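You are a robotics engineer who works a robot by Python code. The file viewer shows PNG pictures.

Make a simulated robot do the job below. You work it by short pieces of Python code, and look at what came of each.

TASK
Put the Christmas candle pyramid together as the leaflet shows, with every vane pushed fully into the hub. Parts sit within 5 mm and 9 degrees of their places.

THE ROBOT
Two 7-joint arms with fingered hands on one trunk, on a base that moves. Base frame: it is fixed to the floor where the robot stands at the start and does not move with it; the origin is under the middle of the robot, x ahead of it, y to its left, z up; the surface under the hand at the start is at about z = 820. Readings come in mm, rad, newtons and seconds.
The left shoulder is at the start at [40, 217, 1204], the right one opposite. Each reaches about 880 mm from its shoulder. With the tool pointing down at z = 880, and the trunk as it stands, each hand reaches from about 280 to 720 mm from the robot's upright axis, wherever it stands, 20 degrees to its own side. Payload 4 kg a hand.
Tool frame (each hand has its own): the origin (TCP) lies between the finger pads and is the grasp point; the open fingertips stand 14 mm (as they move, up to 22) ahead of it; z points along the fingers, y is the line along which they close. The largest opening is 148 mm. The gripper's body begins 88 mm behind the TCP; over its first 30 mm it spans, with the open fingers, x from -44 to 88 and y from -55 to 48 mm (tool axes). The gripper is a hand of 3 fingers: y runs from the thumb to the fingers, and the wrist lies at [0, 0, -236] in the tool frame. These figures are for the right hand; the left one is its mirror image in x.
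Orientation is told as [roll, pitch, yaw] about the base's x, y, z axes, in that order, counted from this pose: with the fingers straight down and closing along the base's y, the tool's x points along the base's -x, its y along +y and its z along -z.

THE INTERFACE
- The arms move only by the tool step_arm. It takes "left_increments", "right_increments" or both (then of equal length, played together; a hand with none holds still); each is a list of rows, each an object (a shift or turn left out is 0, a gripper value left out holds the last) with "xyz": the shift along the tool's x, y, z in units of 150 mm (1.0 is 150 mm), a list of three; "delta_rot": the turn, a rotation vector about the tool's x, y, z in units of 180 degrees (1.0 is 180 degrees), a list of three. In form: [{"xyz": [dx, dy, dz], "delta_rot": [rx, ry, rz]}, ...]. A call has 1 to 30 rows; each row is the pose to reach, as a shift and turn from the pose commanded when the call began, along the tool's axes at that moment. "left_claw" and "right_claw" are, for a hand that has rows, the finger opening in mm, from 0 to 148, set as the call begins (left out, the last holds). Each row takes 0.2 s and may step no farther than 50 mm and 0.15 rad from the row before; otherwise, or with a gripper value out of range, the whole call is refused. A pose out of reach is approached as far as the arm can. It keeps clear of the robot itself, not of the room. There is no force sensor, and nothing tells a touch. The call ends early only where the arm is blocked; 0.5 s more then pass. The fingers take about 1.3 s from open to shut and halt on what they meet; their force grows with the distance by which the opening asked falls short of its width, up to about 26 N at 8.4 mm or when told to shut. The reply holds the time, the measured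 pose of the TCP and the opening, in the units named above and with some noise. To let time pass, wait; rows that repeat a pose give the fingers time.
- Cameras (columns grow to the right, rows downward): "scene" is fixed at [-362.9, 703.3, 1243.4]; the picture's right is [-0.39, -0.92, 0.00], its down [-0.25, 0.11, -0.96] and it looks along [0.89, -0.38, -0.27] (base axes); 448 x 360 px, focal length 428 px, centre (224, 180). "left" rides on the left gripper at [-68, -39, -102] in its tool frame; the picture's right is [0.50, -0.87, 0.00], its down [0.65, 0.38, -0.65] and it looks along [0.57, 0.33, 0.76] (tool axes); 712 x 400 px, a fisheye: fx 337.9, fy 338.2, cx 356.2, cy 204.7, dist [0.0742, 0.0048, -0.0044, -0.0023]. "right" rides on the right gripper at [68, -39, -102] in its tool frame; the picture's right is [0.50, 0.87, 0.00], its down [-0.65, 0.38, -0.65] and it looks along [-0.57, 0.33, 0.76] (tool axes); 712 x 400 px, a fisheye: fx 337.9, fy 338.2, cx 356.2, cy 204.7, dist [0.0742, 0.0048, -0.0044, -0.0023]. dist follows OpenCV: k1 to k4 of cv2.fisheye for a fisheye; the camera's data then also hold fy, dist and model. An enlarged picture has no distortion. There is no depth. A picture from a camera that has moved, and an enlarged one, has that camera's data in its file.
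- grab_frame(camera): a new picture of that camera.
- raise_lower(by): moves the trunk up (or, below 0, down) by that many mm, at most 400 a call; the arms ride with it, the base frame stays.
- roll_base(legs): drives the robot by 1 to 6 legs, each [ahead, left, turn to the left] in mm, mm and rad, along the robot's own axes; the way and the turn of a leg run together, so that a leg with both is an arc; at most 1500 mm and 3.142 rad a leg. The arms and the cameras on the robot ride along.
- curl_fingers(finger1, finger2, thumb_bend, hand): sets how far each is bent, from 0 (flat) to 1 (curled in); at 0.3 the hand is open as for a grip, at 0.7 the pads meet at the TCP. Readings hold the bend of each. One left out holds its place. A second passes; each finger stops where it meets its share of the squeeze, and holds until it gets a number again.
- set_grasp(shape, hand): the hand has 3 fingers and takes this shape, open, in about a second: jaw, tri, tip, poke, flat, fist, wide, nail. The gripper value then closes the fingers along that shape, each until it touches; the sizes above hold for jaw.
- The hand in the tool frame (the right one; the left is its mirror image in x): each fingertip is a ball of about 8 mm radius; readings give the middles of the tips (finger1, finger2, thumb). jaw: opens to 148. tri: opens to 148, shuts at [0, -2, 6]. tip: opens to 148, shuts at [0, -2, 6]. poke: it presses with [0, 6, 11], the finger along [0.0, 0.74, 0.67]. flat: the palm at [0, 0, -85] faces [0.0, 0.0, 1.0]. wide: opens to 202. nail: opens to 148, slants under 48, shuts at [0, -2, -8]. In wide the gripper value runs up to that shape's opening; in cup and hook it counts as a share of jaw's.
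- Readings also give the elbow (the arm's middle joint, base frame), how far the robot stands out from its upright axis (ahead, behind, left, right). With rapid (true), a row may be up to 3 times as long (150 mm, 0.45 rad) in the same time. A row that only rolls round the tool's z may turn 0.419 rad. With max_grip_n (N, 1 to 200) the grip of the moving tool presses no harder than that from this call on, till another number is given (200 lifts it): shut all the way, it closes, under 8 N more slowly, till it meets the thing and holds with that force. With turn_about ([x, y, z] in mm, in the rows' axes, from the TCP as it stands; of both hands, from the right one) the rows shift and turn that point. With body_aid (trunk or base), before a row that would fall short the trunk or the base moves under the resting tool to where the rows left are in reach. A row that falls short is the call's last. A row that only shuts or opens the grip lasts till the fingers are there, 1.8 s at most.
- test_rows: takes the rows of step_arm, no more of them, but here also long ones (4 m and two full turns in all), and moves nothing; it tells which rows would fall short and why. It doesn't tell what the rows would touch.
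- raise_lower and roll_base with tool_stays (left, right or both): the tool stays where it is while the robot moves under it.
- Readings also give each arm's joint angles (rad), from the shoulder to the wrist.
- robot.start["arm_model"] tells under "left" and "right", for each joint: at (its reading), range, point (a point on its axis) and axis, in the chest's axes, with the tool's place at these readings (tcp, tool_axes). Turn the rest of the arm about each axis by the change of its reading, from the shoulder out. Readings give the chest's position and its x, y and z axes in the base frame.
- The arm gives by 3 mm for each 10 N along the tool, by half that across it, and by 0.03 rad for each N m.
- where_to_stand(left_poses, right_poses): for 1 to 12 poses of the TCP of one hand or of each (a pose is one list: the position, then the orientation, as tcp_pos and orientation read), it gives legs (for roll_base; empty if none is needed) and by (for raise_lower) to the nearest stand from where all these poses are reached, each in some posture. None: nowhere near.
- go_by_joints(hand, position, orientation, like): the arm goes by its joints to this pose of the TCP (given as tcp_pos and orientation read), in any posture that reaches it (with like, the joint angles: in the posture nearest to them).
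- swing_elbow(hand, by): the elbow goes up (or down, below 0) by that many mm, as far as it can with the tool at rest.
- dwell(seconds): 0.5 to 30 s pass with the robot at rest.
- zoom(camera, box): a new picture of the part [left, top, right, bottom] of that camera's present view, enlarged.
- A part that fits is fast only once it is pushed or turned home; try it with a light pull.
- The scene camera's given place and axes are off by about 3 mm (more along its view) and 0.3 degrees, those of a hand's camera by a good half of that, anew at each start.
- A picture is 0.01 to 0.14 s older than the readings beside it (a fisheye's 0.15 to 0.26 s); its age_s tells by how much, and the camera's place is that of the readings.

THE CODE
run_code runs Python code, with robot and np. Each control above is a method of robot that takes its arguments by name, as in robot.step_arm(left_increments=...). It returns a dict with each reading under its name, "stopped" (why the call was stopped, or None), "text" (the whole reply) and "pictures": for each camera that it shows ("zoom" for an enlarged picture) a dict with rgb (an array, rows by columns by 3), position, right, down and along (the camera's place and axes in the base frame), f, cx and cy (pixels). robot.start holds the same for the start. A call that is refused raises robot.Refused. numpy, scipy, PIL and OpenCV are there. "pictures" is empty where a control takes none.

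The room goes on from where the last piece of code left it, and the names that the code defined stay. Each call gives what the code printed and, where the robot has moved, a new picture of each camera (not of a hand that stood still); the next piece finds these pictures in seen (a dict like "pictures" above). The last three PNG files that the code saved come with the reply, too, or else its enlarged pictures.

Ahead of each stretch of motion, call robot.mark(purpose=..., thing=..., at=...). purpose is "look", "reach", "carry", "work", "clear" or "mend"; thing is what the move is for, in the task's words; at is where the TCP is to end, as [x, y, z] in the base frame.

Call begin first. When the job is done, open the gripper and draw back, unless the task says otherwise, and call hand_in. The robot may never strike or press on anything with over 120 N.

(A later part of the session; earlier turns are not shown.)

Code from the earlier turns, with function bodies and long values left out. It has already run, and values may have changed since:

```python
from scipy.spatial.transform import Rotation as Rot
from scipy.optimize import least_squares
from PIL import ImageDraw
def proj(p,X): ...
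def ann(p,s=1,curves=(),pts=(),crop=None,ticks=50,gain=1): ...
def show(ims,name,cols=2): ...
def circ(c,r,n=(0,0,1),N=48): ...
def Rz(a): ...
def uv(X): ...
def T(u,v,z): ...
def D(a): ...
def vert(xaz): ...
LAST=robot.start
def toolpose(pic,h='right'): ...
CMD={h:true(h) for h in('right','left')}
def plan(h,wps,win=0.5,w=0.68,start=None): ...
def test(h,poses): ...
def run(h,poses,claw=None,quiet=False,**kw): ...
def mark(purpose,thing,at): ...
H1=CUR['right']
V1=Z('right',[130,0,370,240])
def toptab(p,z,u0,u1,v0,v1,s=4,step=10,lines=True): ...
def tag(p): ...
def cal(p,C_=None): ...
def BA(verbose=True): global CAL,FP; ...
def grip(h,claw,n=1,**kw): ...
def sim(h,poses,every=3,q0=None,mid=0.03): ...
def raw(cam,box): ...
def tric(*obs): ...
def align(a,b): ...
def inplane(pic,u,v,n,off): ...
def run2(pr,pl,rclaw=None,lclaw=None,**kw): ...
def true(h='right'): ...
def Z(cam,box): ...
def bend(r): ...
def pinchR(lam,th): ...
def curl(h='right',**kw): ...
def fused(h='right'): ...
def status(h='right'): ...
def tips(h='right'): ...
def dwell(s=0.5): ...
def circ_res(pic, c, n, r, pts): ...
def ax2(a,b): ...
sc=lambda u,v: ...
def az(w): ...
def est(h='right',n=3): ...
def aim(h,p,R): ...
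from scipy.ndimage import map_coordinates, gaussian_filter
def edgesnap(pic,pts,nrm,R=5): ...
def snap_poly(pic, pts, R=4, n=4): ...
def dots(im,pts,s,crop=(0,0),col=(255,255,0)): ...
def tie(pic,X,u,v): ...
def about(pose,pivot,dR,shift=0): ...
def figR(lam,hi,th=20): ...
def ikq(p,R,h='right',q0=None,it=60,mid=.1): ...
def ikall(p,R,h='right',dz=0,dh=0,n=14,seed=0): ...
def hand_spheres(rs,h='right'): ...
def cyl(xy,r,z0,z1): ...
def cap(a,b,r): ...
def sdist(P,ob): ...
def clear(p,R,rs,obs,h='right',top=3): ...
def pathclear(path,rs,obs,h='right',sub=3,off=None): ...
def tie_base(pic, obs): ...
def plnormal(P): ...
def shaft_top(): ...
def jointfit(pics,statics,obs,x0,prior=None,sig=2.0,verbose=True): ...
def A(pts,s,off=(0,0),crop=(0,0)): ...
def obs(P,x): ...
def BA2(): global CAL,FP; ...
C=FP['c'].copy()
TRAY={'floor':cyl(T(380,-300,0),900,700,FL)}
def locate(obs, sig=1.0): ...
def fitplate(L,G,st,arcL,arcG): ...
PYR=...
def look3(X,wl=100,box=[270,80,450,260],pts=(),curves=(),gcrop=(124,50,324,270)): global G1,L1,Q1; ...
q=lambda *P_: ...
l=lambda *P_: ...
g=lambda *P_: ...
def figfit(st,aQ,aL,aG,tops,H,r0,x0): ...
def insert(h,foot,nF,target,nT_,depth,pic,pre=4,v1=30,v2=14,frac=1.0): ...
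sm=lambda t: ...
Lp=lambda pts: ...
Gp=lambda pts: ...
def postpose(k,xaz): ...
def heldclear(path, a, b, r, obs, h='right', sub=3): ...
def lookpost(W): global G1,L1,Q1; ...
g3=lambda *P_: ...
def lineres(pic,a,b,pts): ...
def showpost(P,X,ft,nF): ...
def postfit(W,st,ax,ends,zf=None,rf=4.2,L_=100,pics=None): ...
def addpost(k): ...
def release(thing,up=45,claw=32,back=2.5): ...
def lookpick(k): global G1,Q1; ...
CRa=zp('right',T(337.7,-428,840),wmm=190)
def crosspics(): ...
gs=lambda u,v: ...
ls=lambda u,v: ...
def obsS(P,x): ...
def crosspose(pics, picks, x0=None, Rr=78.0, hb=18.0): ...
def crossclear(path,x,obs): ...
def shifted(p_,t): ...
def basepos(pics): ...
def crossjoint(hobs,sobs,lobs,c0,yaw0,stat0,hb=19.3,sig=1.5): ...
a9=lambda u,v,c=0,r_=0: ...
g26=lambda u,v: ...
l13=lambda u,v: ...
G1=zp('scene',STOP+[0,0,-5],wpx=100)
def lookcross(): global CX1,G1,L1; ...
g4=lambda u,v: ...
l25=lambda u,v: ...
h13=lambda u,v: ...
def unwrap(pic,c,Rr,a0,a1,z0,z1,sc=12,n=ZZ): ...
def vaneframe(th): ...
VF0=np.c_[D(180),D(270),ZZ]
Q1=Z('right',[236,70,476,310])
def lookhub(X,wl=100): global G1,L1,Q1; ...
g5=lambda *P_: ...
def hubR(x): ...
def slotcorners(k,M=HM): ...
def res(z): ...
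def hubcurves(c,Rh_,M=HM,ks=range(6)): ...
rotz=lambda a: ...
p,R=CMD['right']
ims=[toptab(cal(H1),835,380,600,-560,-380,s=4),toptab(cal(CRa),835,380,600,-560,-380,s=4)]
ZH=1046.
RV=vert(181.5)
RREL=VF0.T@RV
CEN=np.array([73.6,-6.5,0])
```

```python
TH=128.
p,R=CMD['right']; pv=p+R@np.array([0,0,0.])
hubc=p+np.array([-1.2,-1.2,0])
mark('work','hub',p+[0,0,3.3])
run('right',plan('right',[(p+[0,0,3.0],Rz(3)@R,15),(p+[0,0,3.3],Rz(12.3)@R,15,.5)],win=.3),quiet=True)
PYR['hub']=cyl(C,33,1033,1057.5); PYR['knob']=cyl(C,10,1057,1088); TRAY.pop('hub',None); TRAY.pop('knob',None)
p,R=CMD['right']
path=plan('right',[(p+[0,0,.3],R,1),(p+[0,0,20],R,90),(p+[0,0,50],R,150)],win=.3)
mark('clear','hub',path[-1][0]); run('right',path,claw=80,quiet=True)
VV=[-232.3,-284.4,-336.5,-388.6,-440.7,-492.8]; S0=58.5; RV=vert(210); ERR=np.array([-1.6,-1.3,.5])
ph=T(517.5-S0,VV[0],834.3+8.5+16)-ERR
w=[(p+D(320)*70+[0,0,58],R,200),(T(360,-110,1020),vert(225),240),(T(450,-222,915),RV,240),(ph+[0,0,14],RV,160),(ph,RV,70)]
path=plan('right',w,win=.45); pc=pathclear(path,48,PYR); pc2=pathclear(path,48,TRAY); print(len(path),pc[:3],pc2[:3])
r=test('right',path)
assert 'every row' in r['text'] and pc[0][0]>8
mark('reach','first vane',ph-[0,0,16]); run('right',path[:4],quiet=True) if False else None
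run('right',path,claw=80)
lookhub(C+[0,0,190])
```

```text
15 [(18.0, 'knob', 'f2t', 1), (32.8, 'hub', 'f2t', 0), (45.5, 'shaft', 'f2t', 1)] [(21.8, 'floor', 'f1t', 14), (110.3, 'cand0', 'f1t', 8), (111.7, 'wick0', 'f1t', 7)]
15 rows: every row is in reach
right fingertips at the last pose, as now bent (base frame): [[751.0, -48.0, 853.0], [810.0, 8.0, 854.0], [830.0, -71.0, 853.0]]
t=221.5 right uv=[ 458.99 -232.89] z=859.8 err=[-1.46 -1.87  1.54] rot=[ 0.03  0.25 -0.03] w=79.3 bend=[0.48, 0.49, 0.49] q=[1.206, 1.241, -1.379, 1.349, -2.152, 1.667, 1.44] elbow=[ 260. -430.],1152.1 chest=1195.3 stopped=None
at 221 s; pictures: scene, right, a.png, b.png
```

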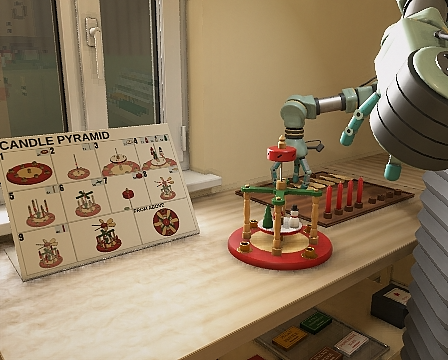

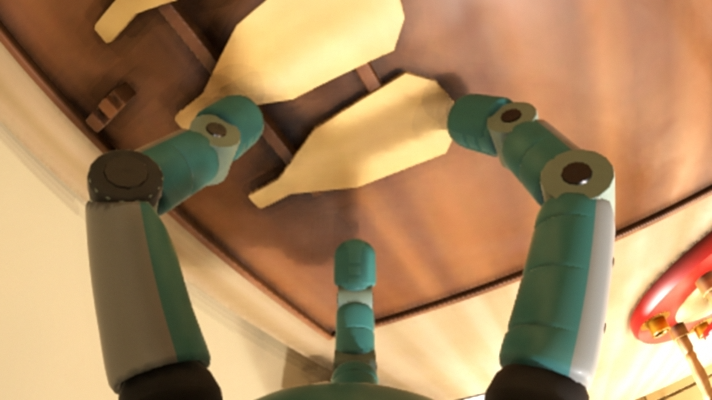

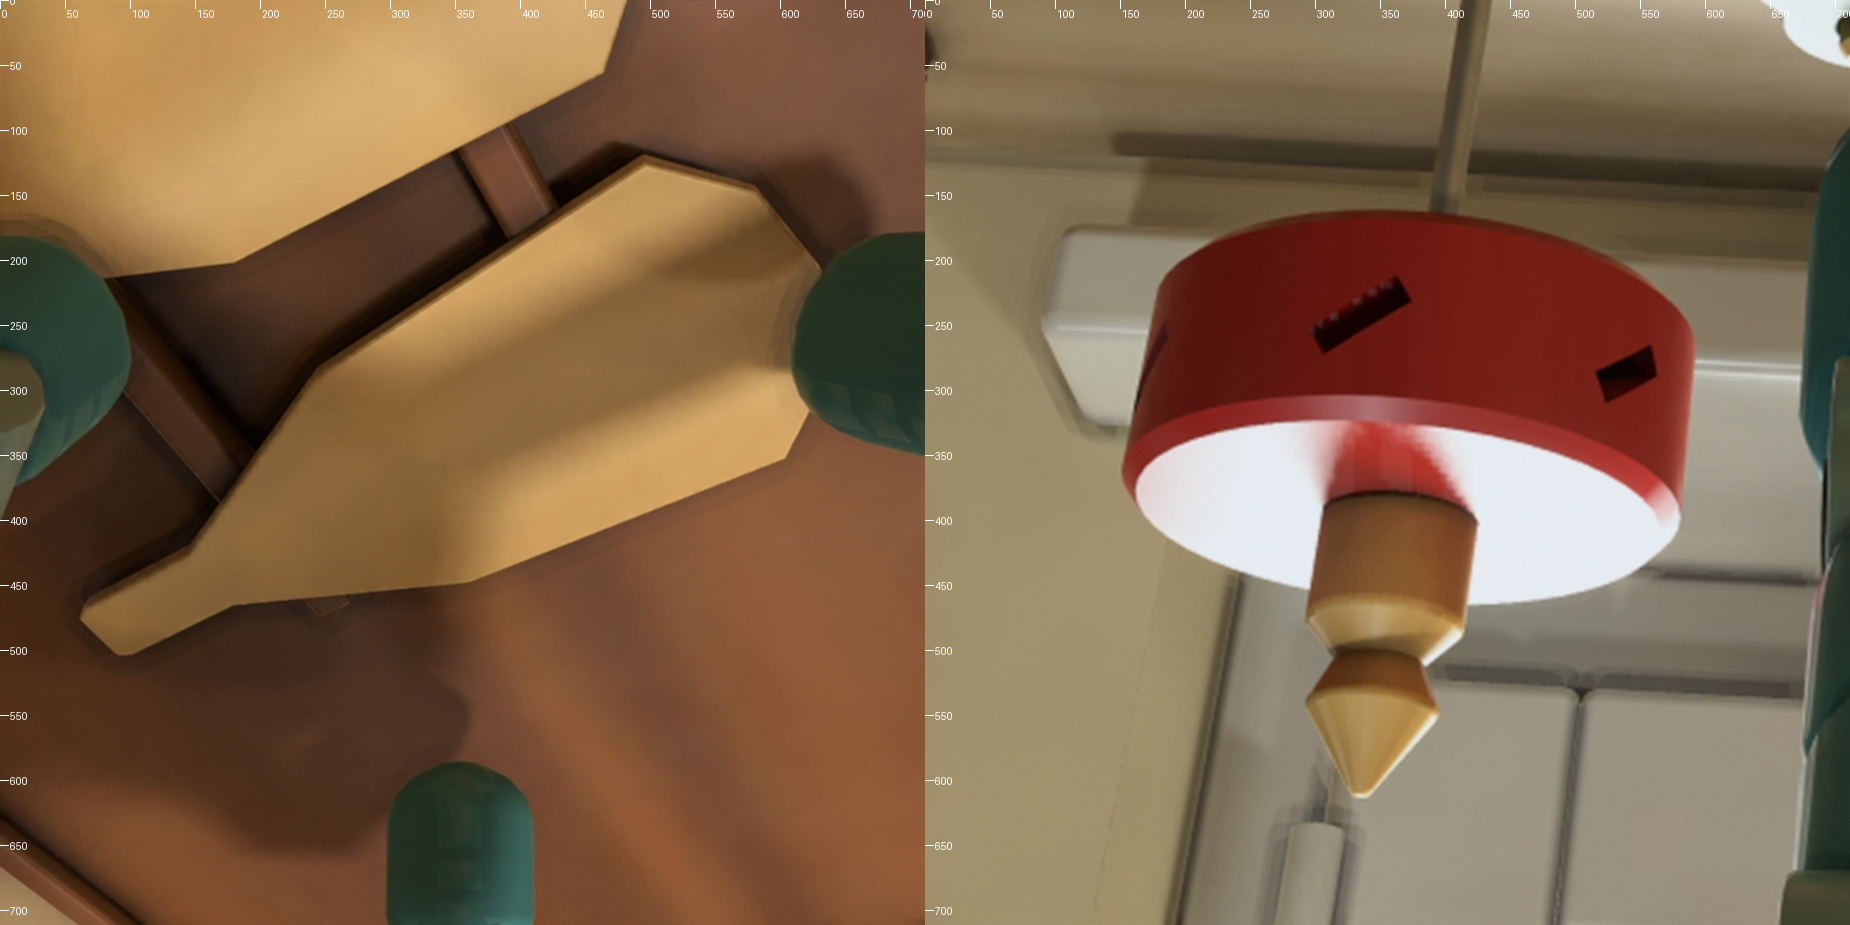

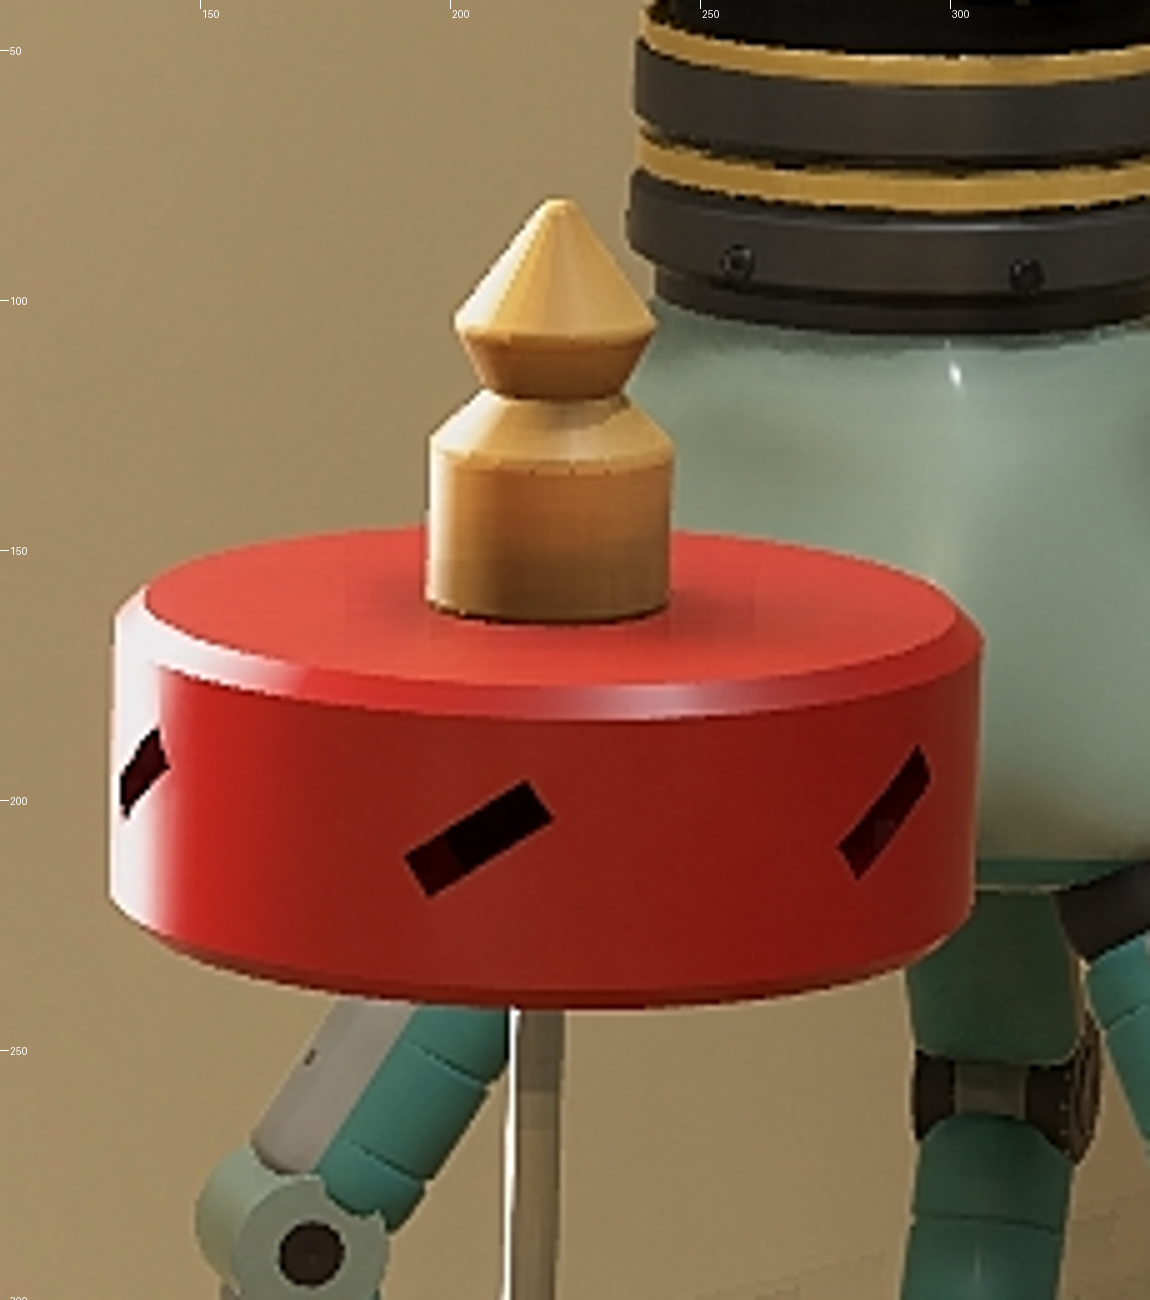

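```python
VO=np.array([(0,3.9),(1.8,5),(20,5),(50,18),(94,21),(103,12),(106,0)]); VT=3.0
def voutline(VO_=None):
    V_=VO if VO_ is None else VO_
    return np.r_[V_,V_[-2::-1]*[1,-1]]
def vsamples(V_,step=1.5,edge=.7):
    P_=[];N_=[];I=[]
    for i in range(len(V_)):
        a,b=V_[i],V_[(i+1)%len(V_)]; L_=np.linalg.norm(b-a); d=(b-a)/L_
        if L_<2*edge+.2: continue
        for t in np.linspace(edge,L_-edge,max(1,int(L_/step))): P_.append(a+d*t); N_.append([-d[1],d[0]]); I.append(i)
    return np.array(P_),np.array(N_),np.array(I)
def isvane(rgb):
    r_,g_,b_=[rgb[...,i].astype(float) for i in range(3)]; return (r_>g_)&(g_>0.62*r_)&(b_<0.8*g_)
def vedges(pic,o_,F,Rmm,minstr=2.5):
    # top-face boundary: first strong step when going outward from inside the face
    if '_g' not in pic: pic['_g']=gaussian_filter(pic['rgb'].astype(float),(0.8,0.8,0))
    G=pic['_g']; P_,N_,I=vsamples(voutline()); out=[]
    X3=o_+np.c_[P_,np.full(len(P_),VT/2)]@F.T; N3=np.c_[N_,np.zeros(len(N_))]@F.T; T3=np.cross(F[:,2],N3)
    a=proj(pic,X3); b=proj(pic,X3+N3); c_=proj(pic,X3+T3)
    for k in range(len(a)):
        t_=c_[k]-a[k]; t_/=np.linalg.norm(t_); n=np.array([-t_[1],t_[0]]); sc=(b[k]-a[k])@n
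        if sc<0: n=-n; sc=-sc
        Rp=max(Rmm*sc,3); t=np.arange(-Rp,Rp+.01,.25); Pp=a[k]+np.outer(t,n)-.5
        if Pp.min()<2 or Pp[:,0].max()>G.shape[1]-3 or Pp[:,1].max()>G.shape[0]-3: continue
        prof=np.mean([[map_coordinates(G[:,:,c],[Pp[:,1]+o*t_[1],Pp[:,0]+o*t_[0]],order=1) for c in range(3)] for o in (-1.5,0,1.5)],0)
        if not isvane(prof[:,0]): continue
        if (prof[1]>prof[0]).any(): continue     # a finger is in the way
        m=np.linalg.norm(np.gradient(prof,.25,axis=1),axis=0)
        if m.max()<minstr: continue
        pk=[i for i in range(1,len(m)-1) if m[i]>=m[i-1] and m[i]>m[i+1] and m[i]>.5*m.max()]
        if not pk: continue
        i=pk[0]; lo,hi=max(i-4,0),min(i+5,len(t)); w_=np.maximum(m[lo:hi]-.6*m[i],0)
        out.append((P_[k],N_[k],I[k],a[k]+n*(t[lo:hi]@w_/w_.sum()),n,sc))
    return out
def vres(pic,o_,F,E):
    if not E: return []
    X3=o_+np.c_[[e[0] for e in E],np.full(len(E),VT/2)]@F.T; a=proj(pic,X3); sc0=pic['f']/np.linalg.norm(o_+F[:,0]*50-pic['position'])
    return [float((a[k]-e[3])@e[4])/sc0 for k,e in enumerate(E)]
def vanefit(pics,o0,F0,Rs=(3.5,1.5,.8),tilt_sig=3.,z_sig=None,draw=True):
    Pc=[cal(p_) for p_ in pics]; x=np.zeros(6); cen=np.array([55,0,0.])
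    def pose(x):
        F=F0@Rot.from_rotvec(x[3:]).as_matrix(); return o0+F0@cen+F0@x[:3]-F@cen,F
    for Rm in Rs:
        o_,F=pose(x); Es=[vedges(p_,o_,F,Rm) for p_ in Pc]
        def res(x):
            o_,F=pose(x); r=[]
            for p_,E in zip(Pc,Es): r+=[e/.08 for e in vres(p_,o_,F,E)]
            return r+list(np.degrees(x[3:5])/tilt_sig)+[x[2]/(z_sig or 3.)]
        s=least_squares(res,x,loss='cauchy'); x=s.x
    o_,F=pose(x); n=len(s.fun)-3
    print('vanefit n',n,'med|r|',(np.median(np.abs(s.fun[:n]))*.08).round(3),'out',(np.abs(s.fun[:n])>3).sum(),'d',x[:3],'rot',np.degrees(x[3:]))
    return o_,F,Pc,Es
def vcurves(o_,F,both=False):
    V_=voutline(); V_=np.r_[V_,V_[:1]]; return [o_+np.c_[V_,np.full(len(V_),z_)]@F.T for z_ in ((VT/2,-VT/2) if both else (VT/2,))]
def drawE(pic,E,s_=1.3,curves=()):
    im=ann(pic,s_,curves=curves); d=ImageDraw.Draw(im)
    for e in E: u,v=e[3]*s_; d.ellipse([u-1.5,v-1.5,u+1.5,v+1.5],fill=(255,0,0))
    return im
o_,F,Pc,Es=vanefit([Q1],T(517.5,VV[0],834.2),VF0)
print(uv(o_),o_[2],az(F[:,0]),np.degrees(F[:2,2]))
rr=np.array(vres(Pc[0],o_,F,Es[0])); I=np.array([e[2] for e in Es[0]])
for i in np.unique(I): print(i,(I==i).sum(),rr[I==i].mean().round(2),rr[I==i][[0,-1]].round(2))
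drawE(Pc[0],Es[0],2,vcurves(o_,F,True)).save('a.png')
```

```text
vanefit n 151 med|r| 0.041 out 4 d [0.34 1.93 0.68] rot [ 1.99 -0.8   0.53]
[ 517.15 -233.73] 834.1100948912464 180.51313889253143 [0.27 2.13]
0 1 -0.04 [-0.04 -0.04]
1 12 0.05 [ 0.07 -0.05]
2 21 0.04 [ 0.15 -0.08]
3 29 0.0 [ 0.06 -0.  ]
4 8 0.02 [ 0.12 -0.09]
5 8 0.01 [-0.04  0.2 ]
7 4 0.32 [0.35 0.3 ]
8 29 -0.0 [ 0.03 -0.05]
9 21 -0.02 [-0.09  0.05]
10 12 0.08 [0.09 0.08]
11 1 0.13 [0.13 0.13]
12 5 0.0 [-0.05  0.08]
at 221 s; pictures: a.png
```

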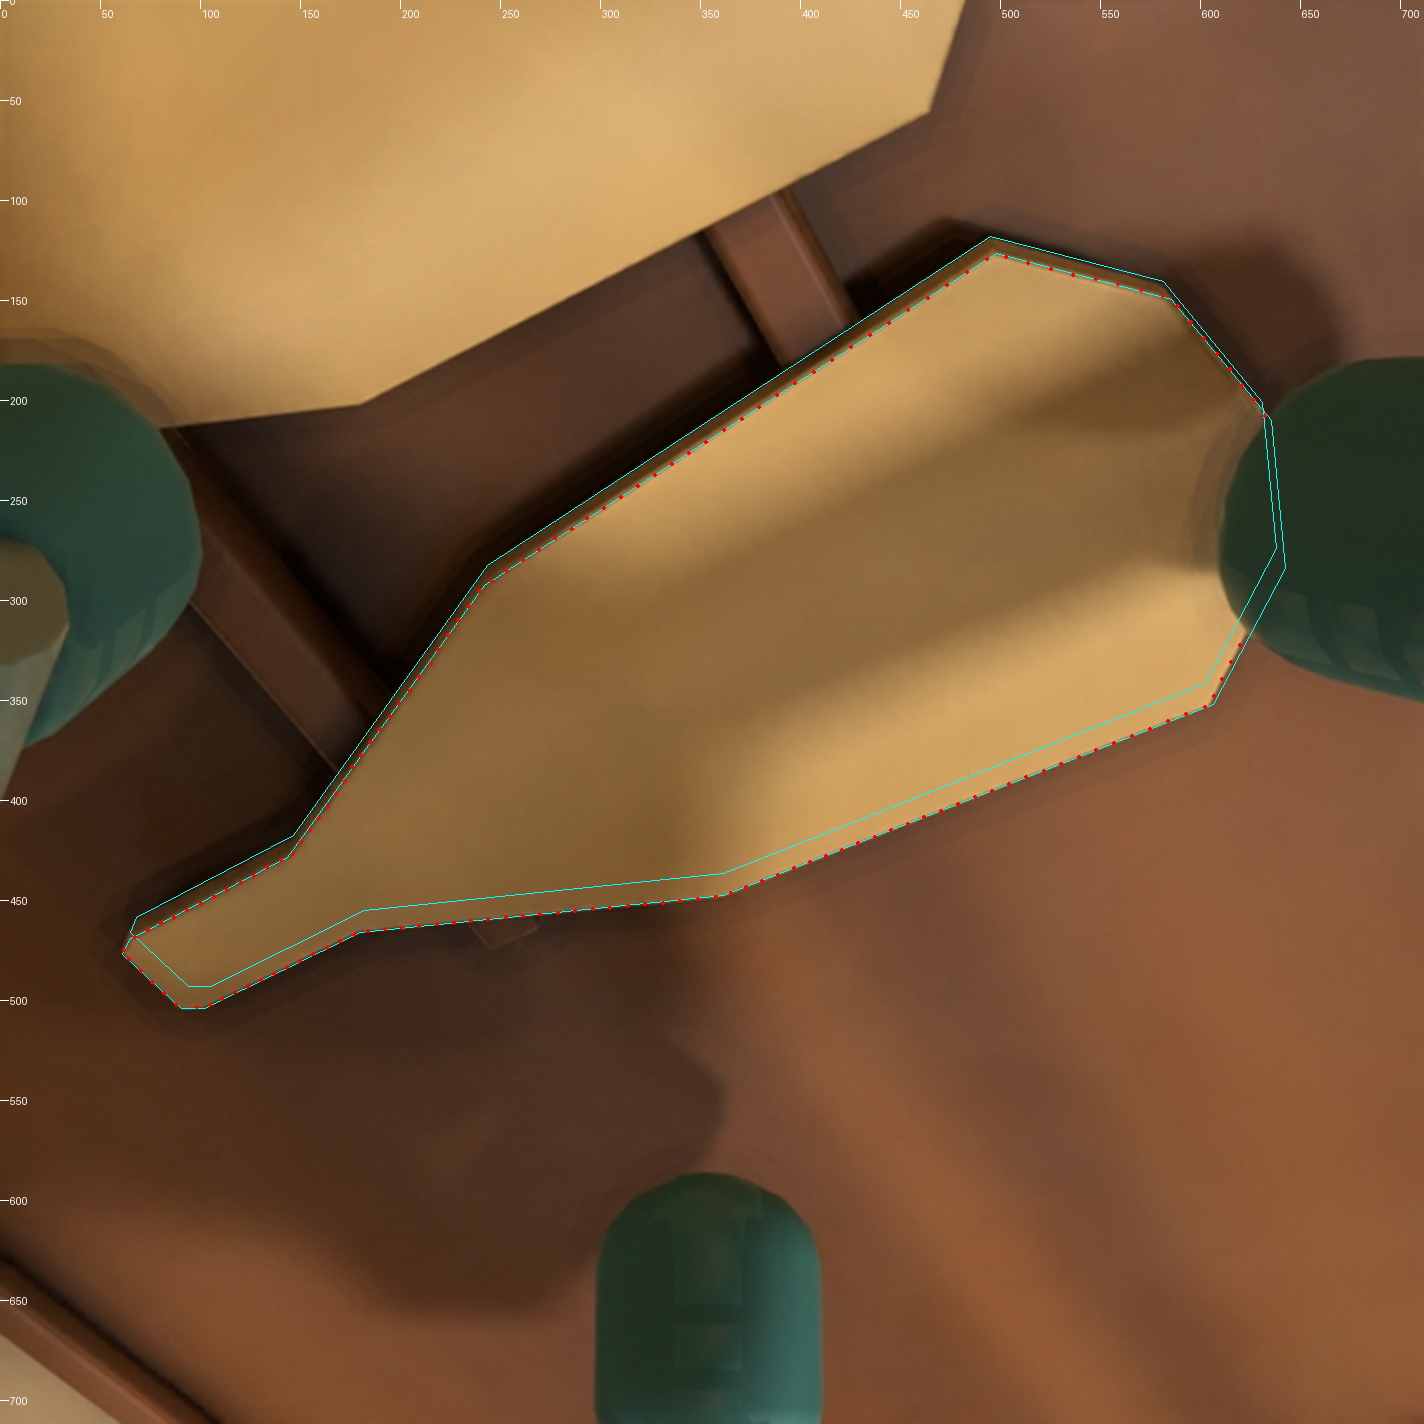

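```python
QV0=Q1
o2,F2,Pc2,Es2=vanefit([V1],T(517.5,VV[3],834.2),VF0)
views=[(Pc[0],Es[0],T(517.5,VV[0],834.2)),(Pc2[0],Es2[0],T(517.5,VV[3],834.2))]
def mk(pz): return np.array([(0,pz[0]),(1.8,pz[1]),(pz[2],pz[1]),(pz[3],pz[4]),(pz[5],pz[6]),(pz[7],pz[8]),(106,0)])
def res(z):
    V_=voutline(mk(z[:9])); r=[]
    for j,(pic,E,o0) in enumerate(views):
        x=z[9+4*j:13+4*j]; F=Rz(x[3])@VF0; oo=o0+x[:3]
        for e in E:
            a,b=V_[e[2]],V_[(e[2]+1)%len(V_)]
            r.append(lineres(pic,oo+F@np.r_[a,VT/2],oo+F@np.r_[b,VT/2],e[3])[0]/(pic['f']/np.linalg.norm(oo+F[:,0]*50-pic['position']))/.08)
        r.append(x[2]/1.0)
    return r
s=least_squares(res,np.r_[3.9,5,20,50,18,94,21,103,12,np.zeros(8)],loss='cauchy'); print(s.x.round(2),np.median(np.abs(s.fun))*.08,(np.abs(s.fun)>3).sum())
n0=len(Es[0]); rr=s.fun[:n0]*.08
for i in np.unique(I): print(i,(I==i).sum(),rr[I==i].mean().round(2),rr[I==i][[0,-1]].round(2))
Q2=Z('right',[240,160,310,230]); ann(cal(Q2),1.3,curves=vcurves(o_,F,True)).save('a.png')
```

```text
vanefit n 163 med|r| 0.026 out 0 d [-0.03  0.98  0.04] rot [-0.36 -0.05  0.28]
[  3.86   4.9   19.92  49.92  17.93  94.09  20.9  102.97  12.11   0.31  -0.96  -0.84   0.15   0.23  -0.62   0.13   0.28] 0.020892259534350126 8
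0 1 -0.19 [-0.19 -0.19]
1 12 0.05 [ 0.07 -0.05]
2 21 -0.08 [ 0.03 -0.2 ]
3 29 0.03 [ 0.11 -0.01]
4 8 -0.08 [ 0.07 -0.23]
5 8 -0.51 [-0.51 -0.37]
7 4 -0.0 [ 0.01 -0.01]
8 29 0.01 [-0.    0.01]
9 21 0.01 [ 0.03 -0.02]
10 12 0.02 [0.01 0.03]
11 1 0.08 [0.08 0.08]
12 5 -0.14 [-0.11 -0.14]
at 221 s; pictures: a.png
```

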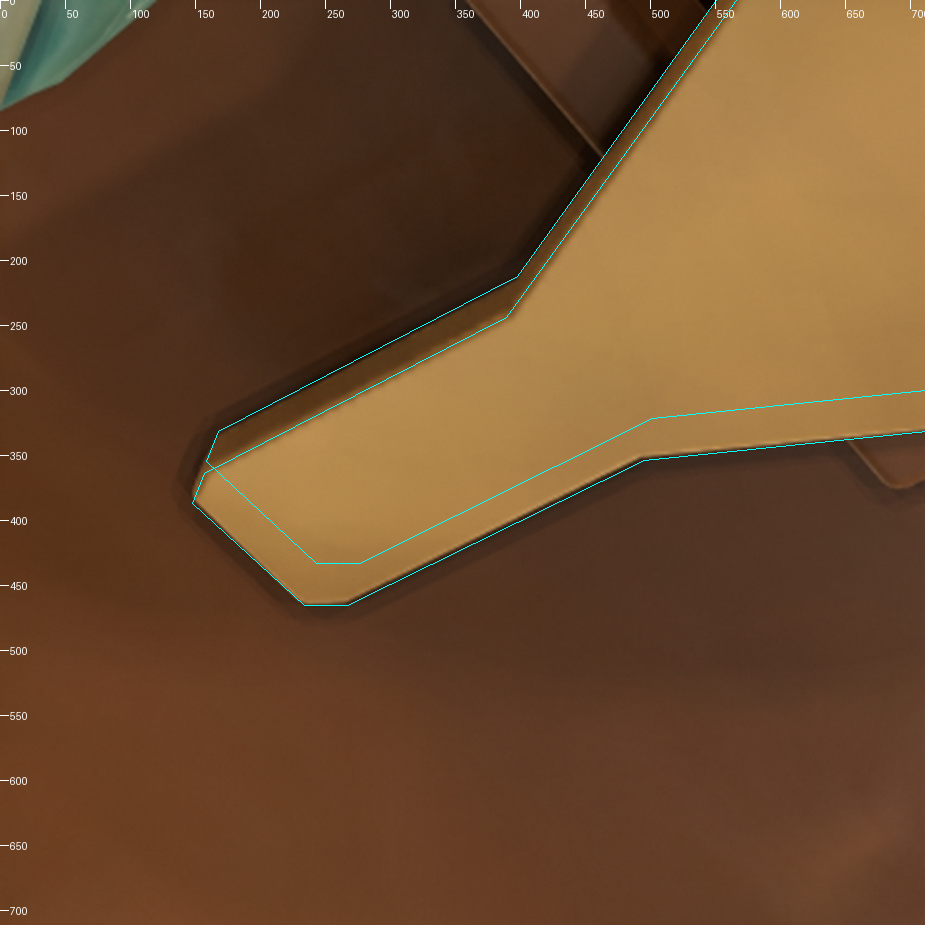

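```python
VO=np.array([(0,3.9),(1.8,4.93),(20,4.93),(50,17.93),(94,20.93),(103,12.0),(106,0)])
r=curl(finger1=bend(61.5),finger2=bend(30.6),thumb_bend=bend(30.6))
def ftips(n=6,h='right'):
    a=[]
    for i in range(n):
        r=robot.test_rows(right_increments=[{'xyz':[0,0,0]}]) if False else robot.grab_frame(camera=h)
        if h+'_fingertips' in r: a.append(r[h+'_fingertips'])
    return np.mean(a,0) if a else np.array(LAST[h+'_fingertips'])
print(ftips()); print(robot.grab_frame(camera='right').keys())
f_=np.array(LAST['right_fingertips']); print(np.hypot(f_[:,0],f_[:,1]),LAST['time'])
```

```text
[0.42, 0.56, 0.57] [[52.9, 29.9, 5.8], [-28.9, 16.6, 5.8], [-0.9, -32.3, 6.2]] None
[[ 52.9  29.9   5.8]
 [-28.9  16.6   5.8]
 [ -0.9 -32.3   6.2]]
dict_keys(['stopped', 'text', 'taken', 'pictures'])
[60.77 33.33 32.31] 222.6
at 223 s; pictures: scene, right
```

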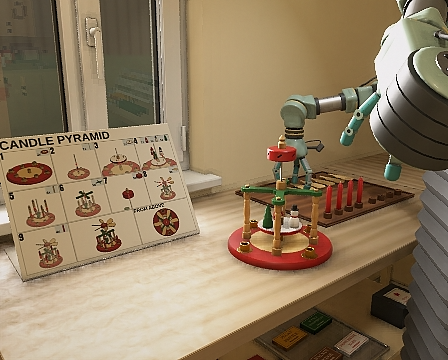

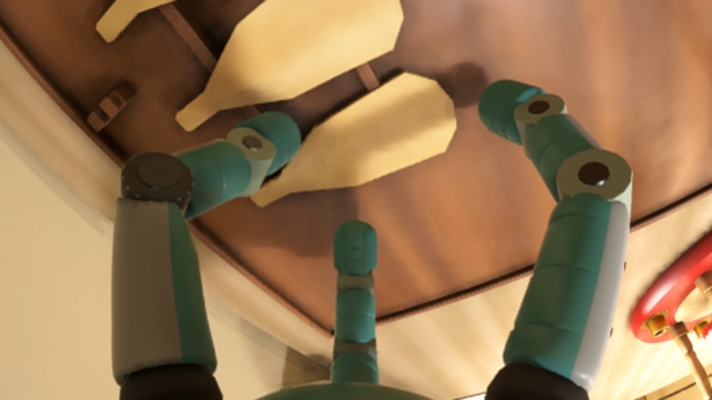

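```python
def flatfit(pic,k=None,o0=None,F0=None):
    o_,F,Pc,Es=vanefit([pic],T(517.5,VV[k],834.0) if o0 is None else o0,VF0 if F0 is None else F0,tilt_sig=0.05,z_sig=1.0)
    return o_,F,Pc,Es
def gripdelta(pic,o_,F,s0=S0,dn=0.,w0=0.):
    pt,Rt=toolpose(pic); tgt=o_+F@[s0,w0,6+dn]; Rtg=F@(VF0.T@vert(210))
    return tgt-pt,Rtg@Rt.T
o_,F,Pc,Es=flatfit(QV0,0); d,dR=gripdelta(QV0,o_,F,dn=0.2); print(uv(o_),o_[2],d,np.degrees(Rot.from_matrix(dR).as_rotvec()))
p,R=CMD['right']; pgv=p+d; Rgv=R
run('right',plan('right',[(pgv+[0,0,5],R,30)],win=.3))
f_=np.array(LAST['right_fingertips']); print(f_,np.hypot(f_[:,0],f_[:,1]))
def ballcurves(pic):
    pt,Rt=toolpose(pic); return [circ(pt+Rt@f,8) for f in np.array(LAST['right_fingertips'])]
Q1=Z('right',[216,20,516,320]); o_,F,Pc,Es=flatfit(Q1,0); d,dR=gripdelta(Q1,o_,F,dn=.2); print(uv(o_),o_[2],d)
pt,Rt=toolpose(Q1); print('tips in vane coords',[(F.T@(pt+Rt@f-o_)).round(1) for f in f_])
drawE(Pc[0],Es[0],1.8,vcurves(o_,F)+ballcurves(Q1)).save('a.png')
```

```text
vanefit n 151 med|r| 0.034 out 8 d [0.31 1.84 0.7 ] rot [ 1.42 -0.62  0.44]
[ 517.18 -233.72] 834.1020652307209 [  0.37  -0.83 -17.84] [-1.51 -0.01  0.5 ]
t=223.9 right uv=[ 458.91 -233.01] z=846.3 err=[-1.88 -1.18  0.89] rot=[ 0.07  0.24 -0.05] w=66.8 bend=[0.42, 0.57, 0.57] q=[1.176, 1.23, -1.375, 1.332, -2.142, 1.63, 1.447] elbow=[ 262. -425.],1144.3 chest=1195.3 stopped=None
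[[ 52.9  29.9   5.8]
 [-27.9  15.6   5.5]
 [ -0.9 -32.3   6.2]] [60.77 31.97 32.31]
vanefit n 163 med|r| 0.023 out 6 d [ 0.17  0.97 -0.65] rot [0.04 0.1  0.12]
[ 517.33 -233.15] 833.4459364250432 [ 0.06 -0.13 -6.95]
tips in vane coords [array([119.3,   0.2,   7.7]), array([ 42.1, -27.6,   7.6]), array([41.7, 27.4,  6.8])]
at 224 s; pictures: scene, right, a.png
```

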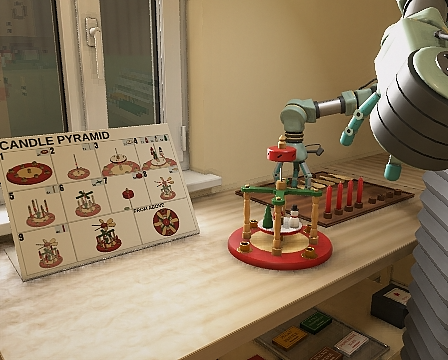

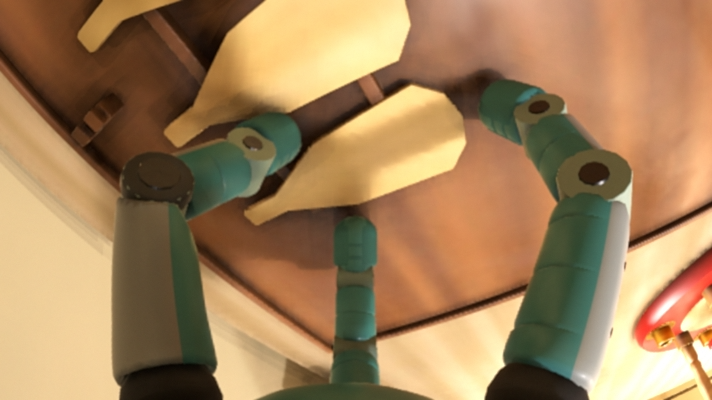

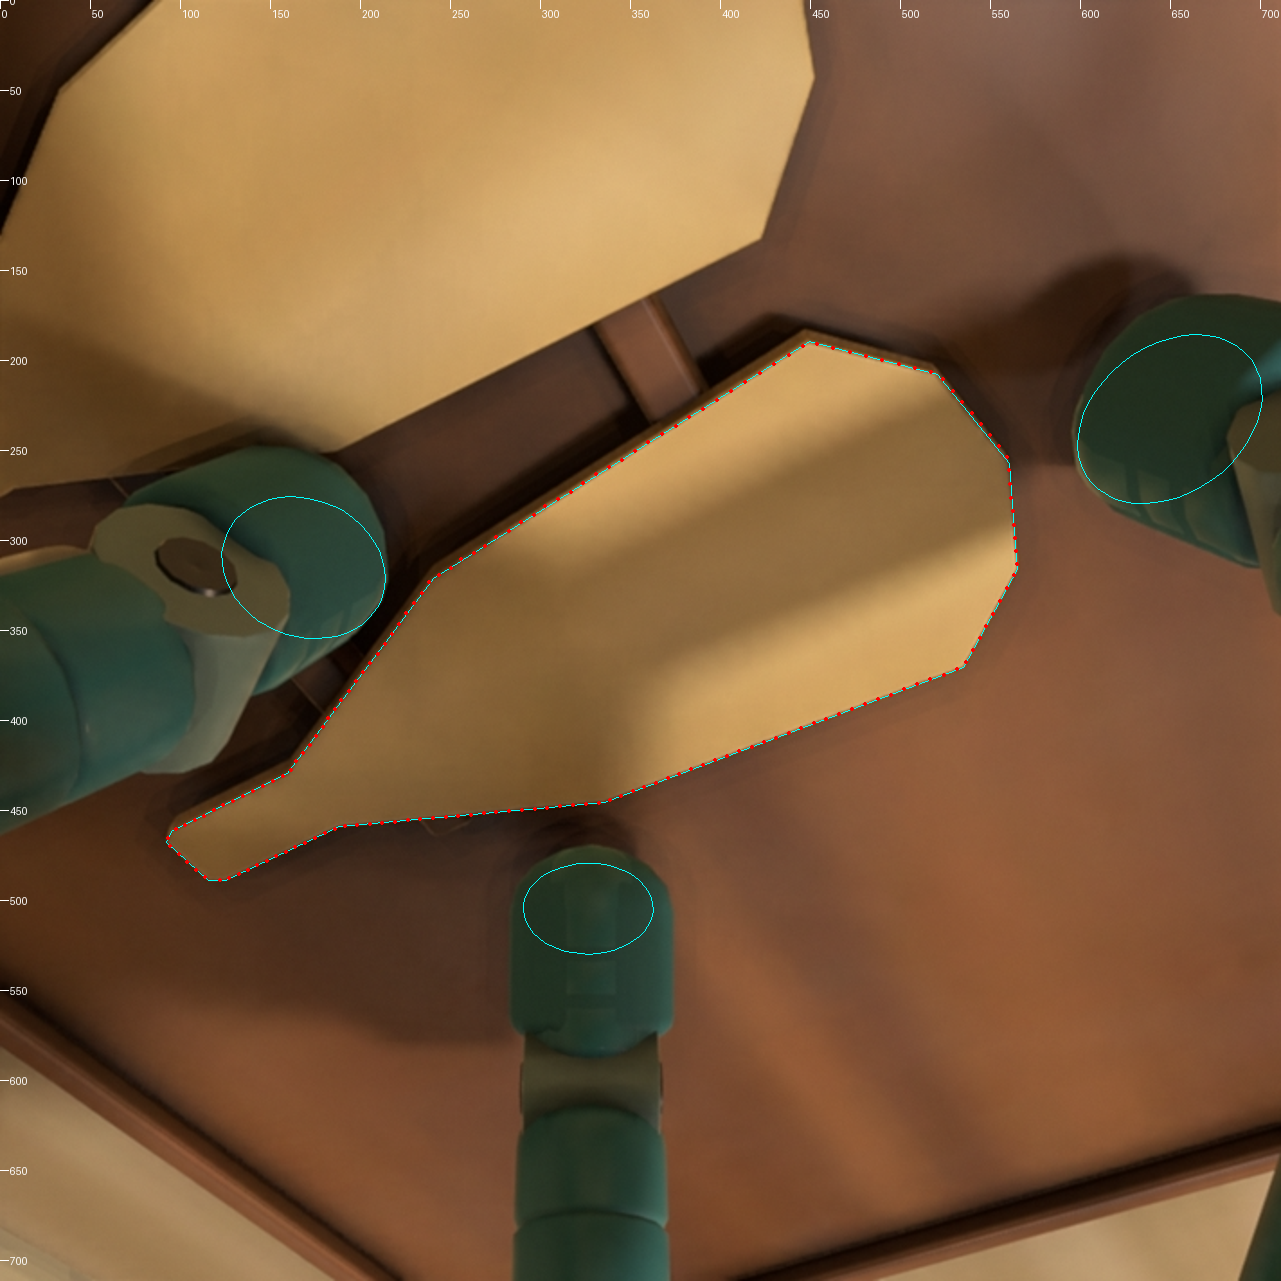

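```python
d,dR=gripdelta(Q1,o_,F,s0=S0+.3,dn=.2,w0=-.8)
p,R=CMD['right']; run('right',plan('right',[(p+d,R,18)],win=.3))
Q1=Z('right',[216,20,516,320]); o_,F,Pc,Es=flatfit(Q1,0); print(uv(o_),o_[2])
pt,Rt=toolpose(Q1); f_=np.array(LAST['right_fingertips']); print('tips in vane coords',[(F.T@(pt+Rt@f-o_)).round(1) for f in f_])
drawE(Pc[0],Es[0],1.8,vcurves(o_,F)+ballcurves(Q1)+vcurves(o_+F[:,1]*52.1,F)).save('a.png')
```

```text
t=225.1 right uv=[ 459.34 -232.8 ] z=840.1 err=[-1.08 -1.44  1.63] rot=[ 0.21  0.21 -0.03] w=66.8 bend=[0.42, 0.57, 0.57] q=[1.162, 1.225, -1.372, 1.325, -2.136, 1.613, 1.454] elbow=[ 264. -427.],1138.9 chest=1195.4 stopped=None
vanefit n 163 med|r| 0.03 out 7 d [-0.99  0.68 -1.56] rot [0.03 0.09 0.22]
[ 518.49 -232.77] 832.5307152006865
tips in vane coords [array([119.6,  -0.4,   2.2]), array([ 42.3, -28.1,   2.3]), array([42. , 26.9,  1.3])]
at 225 s; pictures: scene, right, a.png
```

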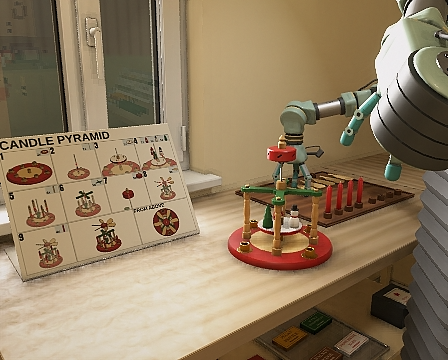

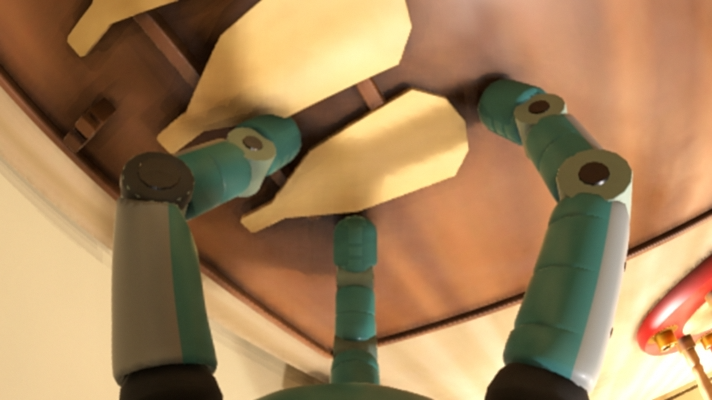

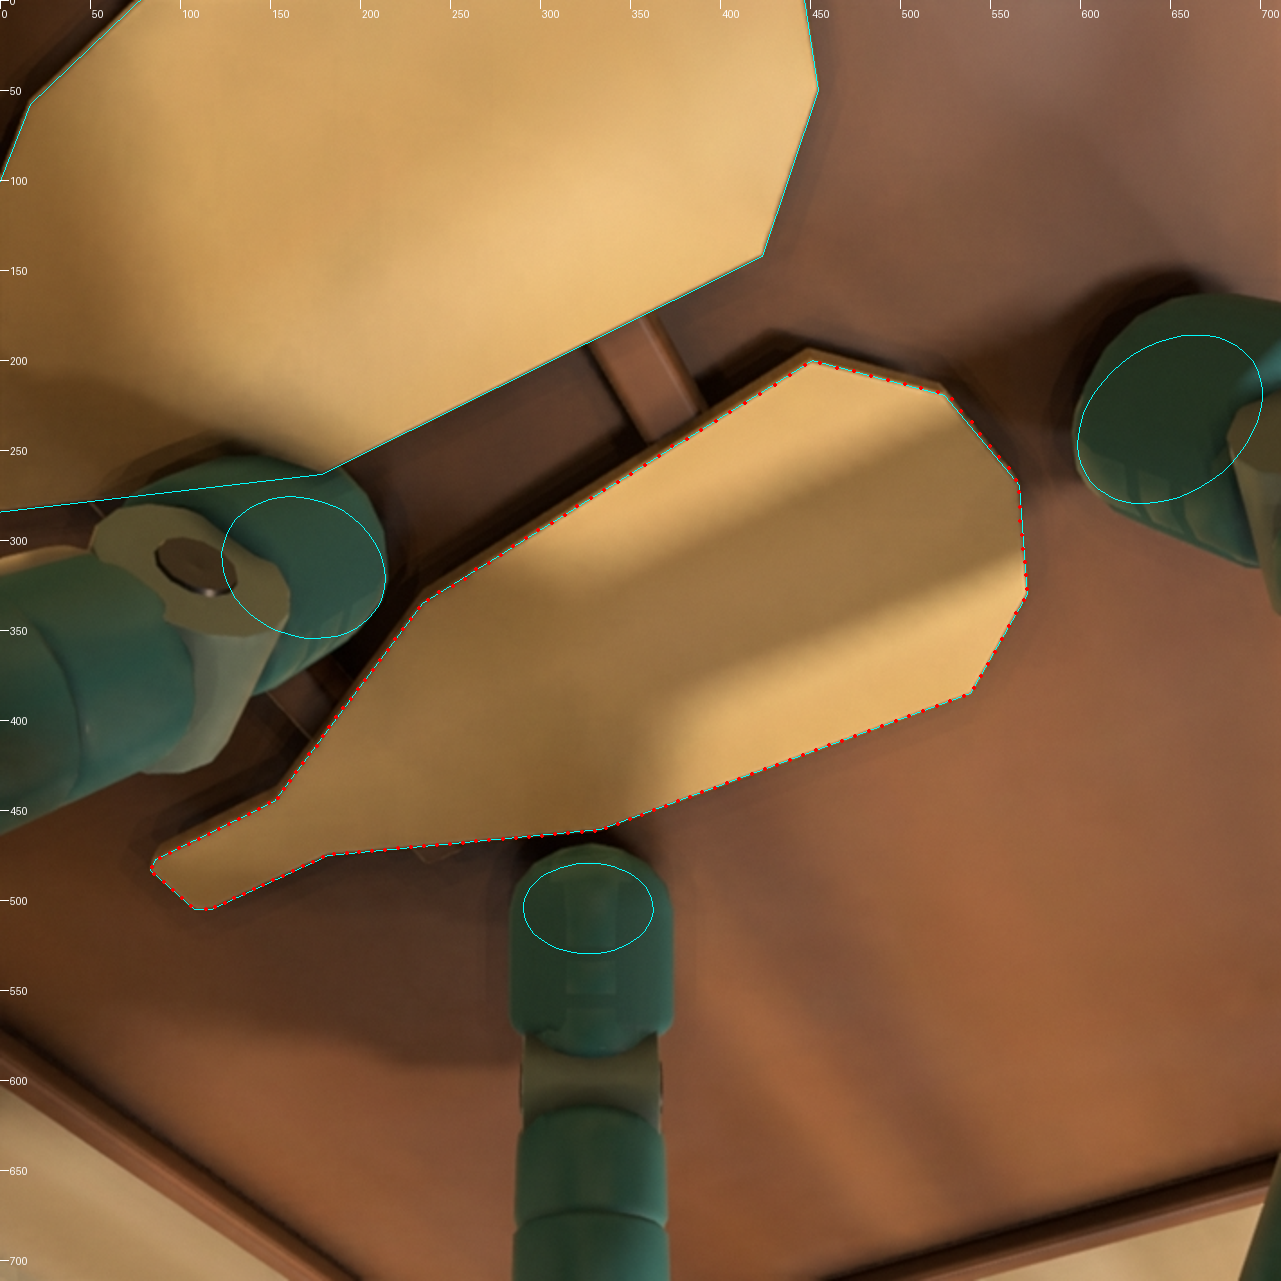

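```python
def tipsrel(k=None,box=[216,20,516,320],**kw):
    global Q1,o_,F
    Q1=Z('right',box); o_,F,Pc,Es=flatfit(Q1,k,**kw); pt,Rt=toolpose(Q1); f_=np.array(LAST['right_fingertips'])
    print('tool in vane',(F.T@(pt-o_)).round(2),'tips',[(F.T@(pt+Rt@f-o_)).round(1) for f in f_]); return Pc,Es
tipsrel(0)
p,R=CMD['right']; run('right',[(p+[0,0,-1.3],R)]*2)
Pc,Es=tipsrel(0)
```

```text
vanefit n 163 med|r| 0.028 out 7 d [-0.98  0.67 -1.56] rot [0.03 0.11 0.2 ]
tool in vane [58.8  -0.68  7.74] tips [array([119.6,  -0.4,   2.2]), array([ 42.3, -28.1,   2.3]), array([42. , 26.9,  1.4])]
t=226.0 right uv=[ 459.26 -233.17] z=840.3 err=[-1.07 -1.82  3.05] rot=[-0.03  0.01 -0.01] w=69.2 bend=[0.4, 0.57, 0.58] q=[1.164, 1.223, -1.374, 1.323, -2.142, 1.614, 1.454] elbow=[ 256. -426.],1139.7 chest=1195.2 stopped=None
vanefit n 163 med|r| 0.026 out 6 d [-0.04  0.91 -0.98] rot [0.02 0.17 0.21]
tool in vane [58.3  -0.65  7.2 ] tips [array([122.2,  -1.6,   1.3]), array([ 43.3, -27.3,   1.3]), array([41.5, 26.9,  0.9])]
at 226 s; pictures: scene, 586_zoom.png, 589_zoom.png
```

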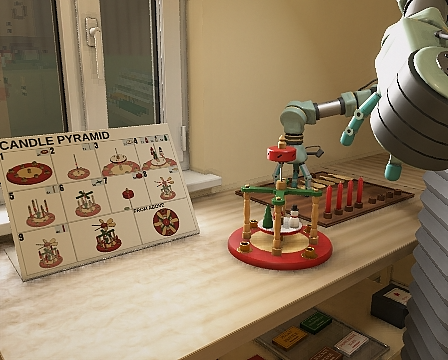

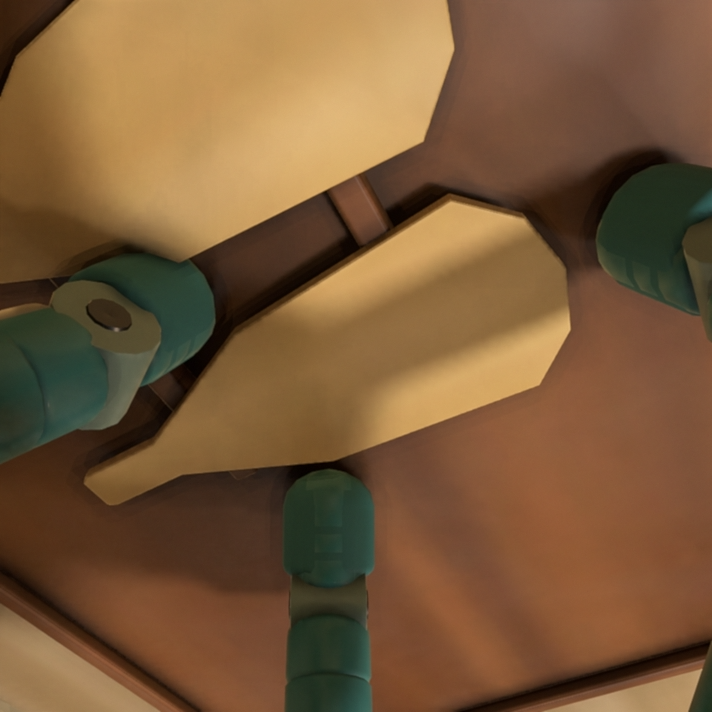

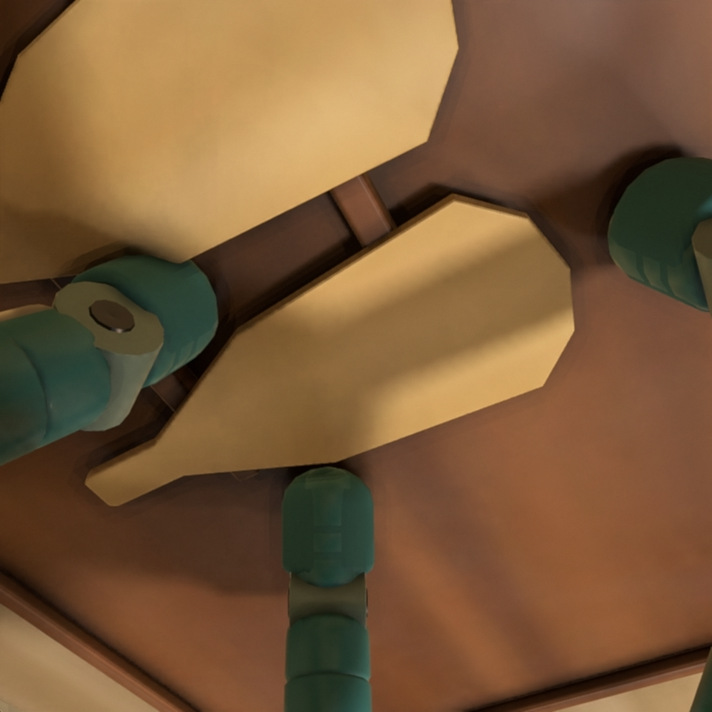

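```python
p,R=CMD['right']; run('right',[(p+[0,0,2.7],R)]*2,max_grip_n=12)
Pc,Es=tipsrel(0)
CL=dict(finger1=bend(50.5),finger2=bend(23.0),thumb_bend=bend(24.3))
r=curl(**CL); f_=np.array(LAST['right_fingertips']); print(np.hypot(f_[:,0],f_[:,1]))
true('right'); Pc,Es=tipsrel(0)
drawE(Pc[0],Es[0],1.8,vcurves(o_,F)+ballcurves(Q1)).save('a.png')
```

```text
t=227.1 right uv=[ 459.63 -232.59] z=841.3 err=[-0.86 -1.16  1.44] rot=[0.24 0.18 0.  ] w=68.6 bend=[0.41, 0.56, 0.56] q=[1.164, 1.227, -1.372, 1.326, -2.138, 1.616, 1.452] elbow=[ 260. -426.],1140.5 chest=1195.1 stopped=None
vanefit n 163 med|r| 0.023 out 6 d [-0.6   1.15 -1.08] rot [0.   0.17 0.22]
tool in vane [58.73 -0.56  7.67] tips [array([120.9,  -1.2,   2.5]), array([ 42.7, -29. ,   0.7]), array([41.9, 27. ,  1.3])]
[0.47, 0.59, 0.61] [[45.6, 26.3, 6.1], [-24.7, 13.7, 6.8], [-0.2, -25.3, 5.8]] None
[52.64 28.24 25.3 ]
vanefit n 138 med|r| 0.017 out 4 d [-1.02 -1.73  0.15] rot [ 0.87 -0.73  4.1 ]
tool in vane [59.98  2.23  7.92] tips [array([112.4,  -1.7,   1.3]), array([ 43.7, -21. ,   1.7]), array([48.7, 24.8,  1.8])]
at 228 s; pictures: scene, right, a.png
```

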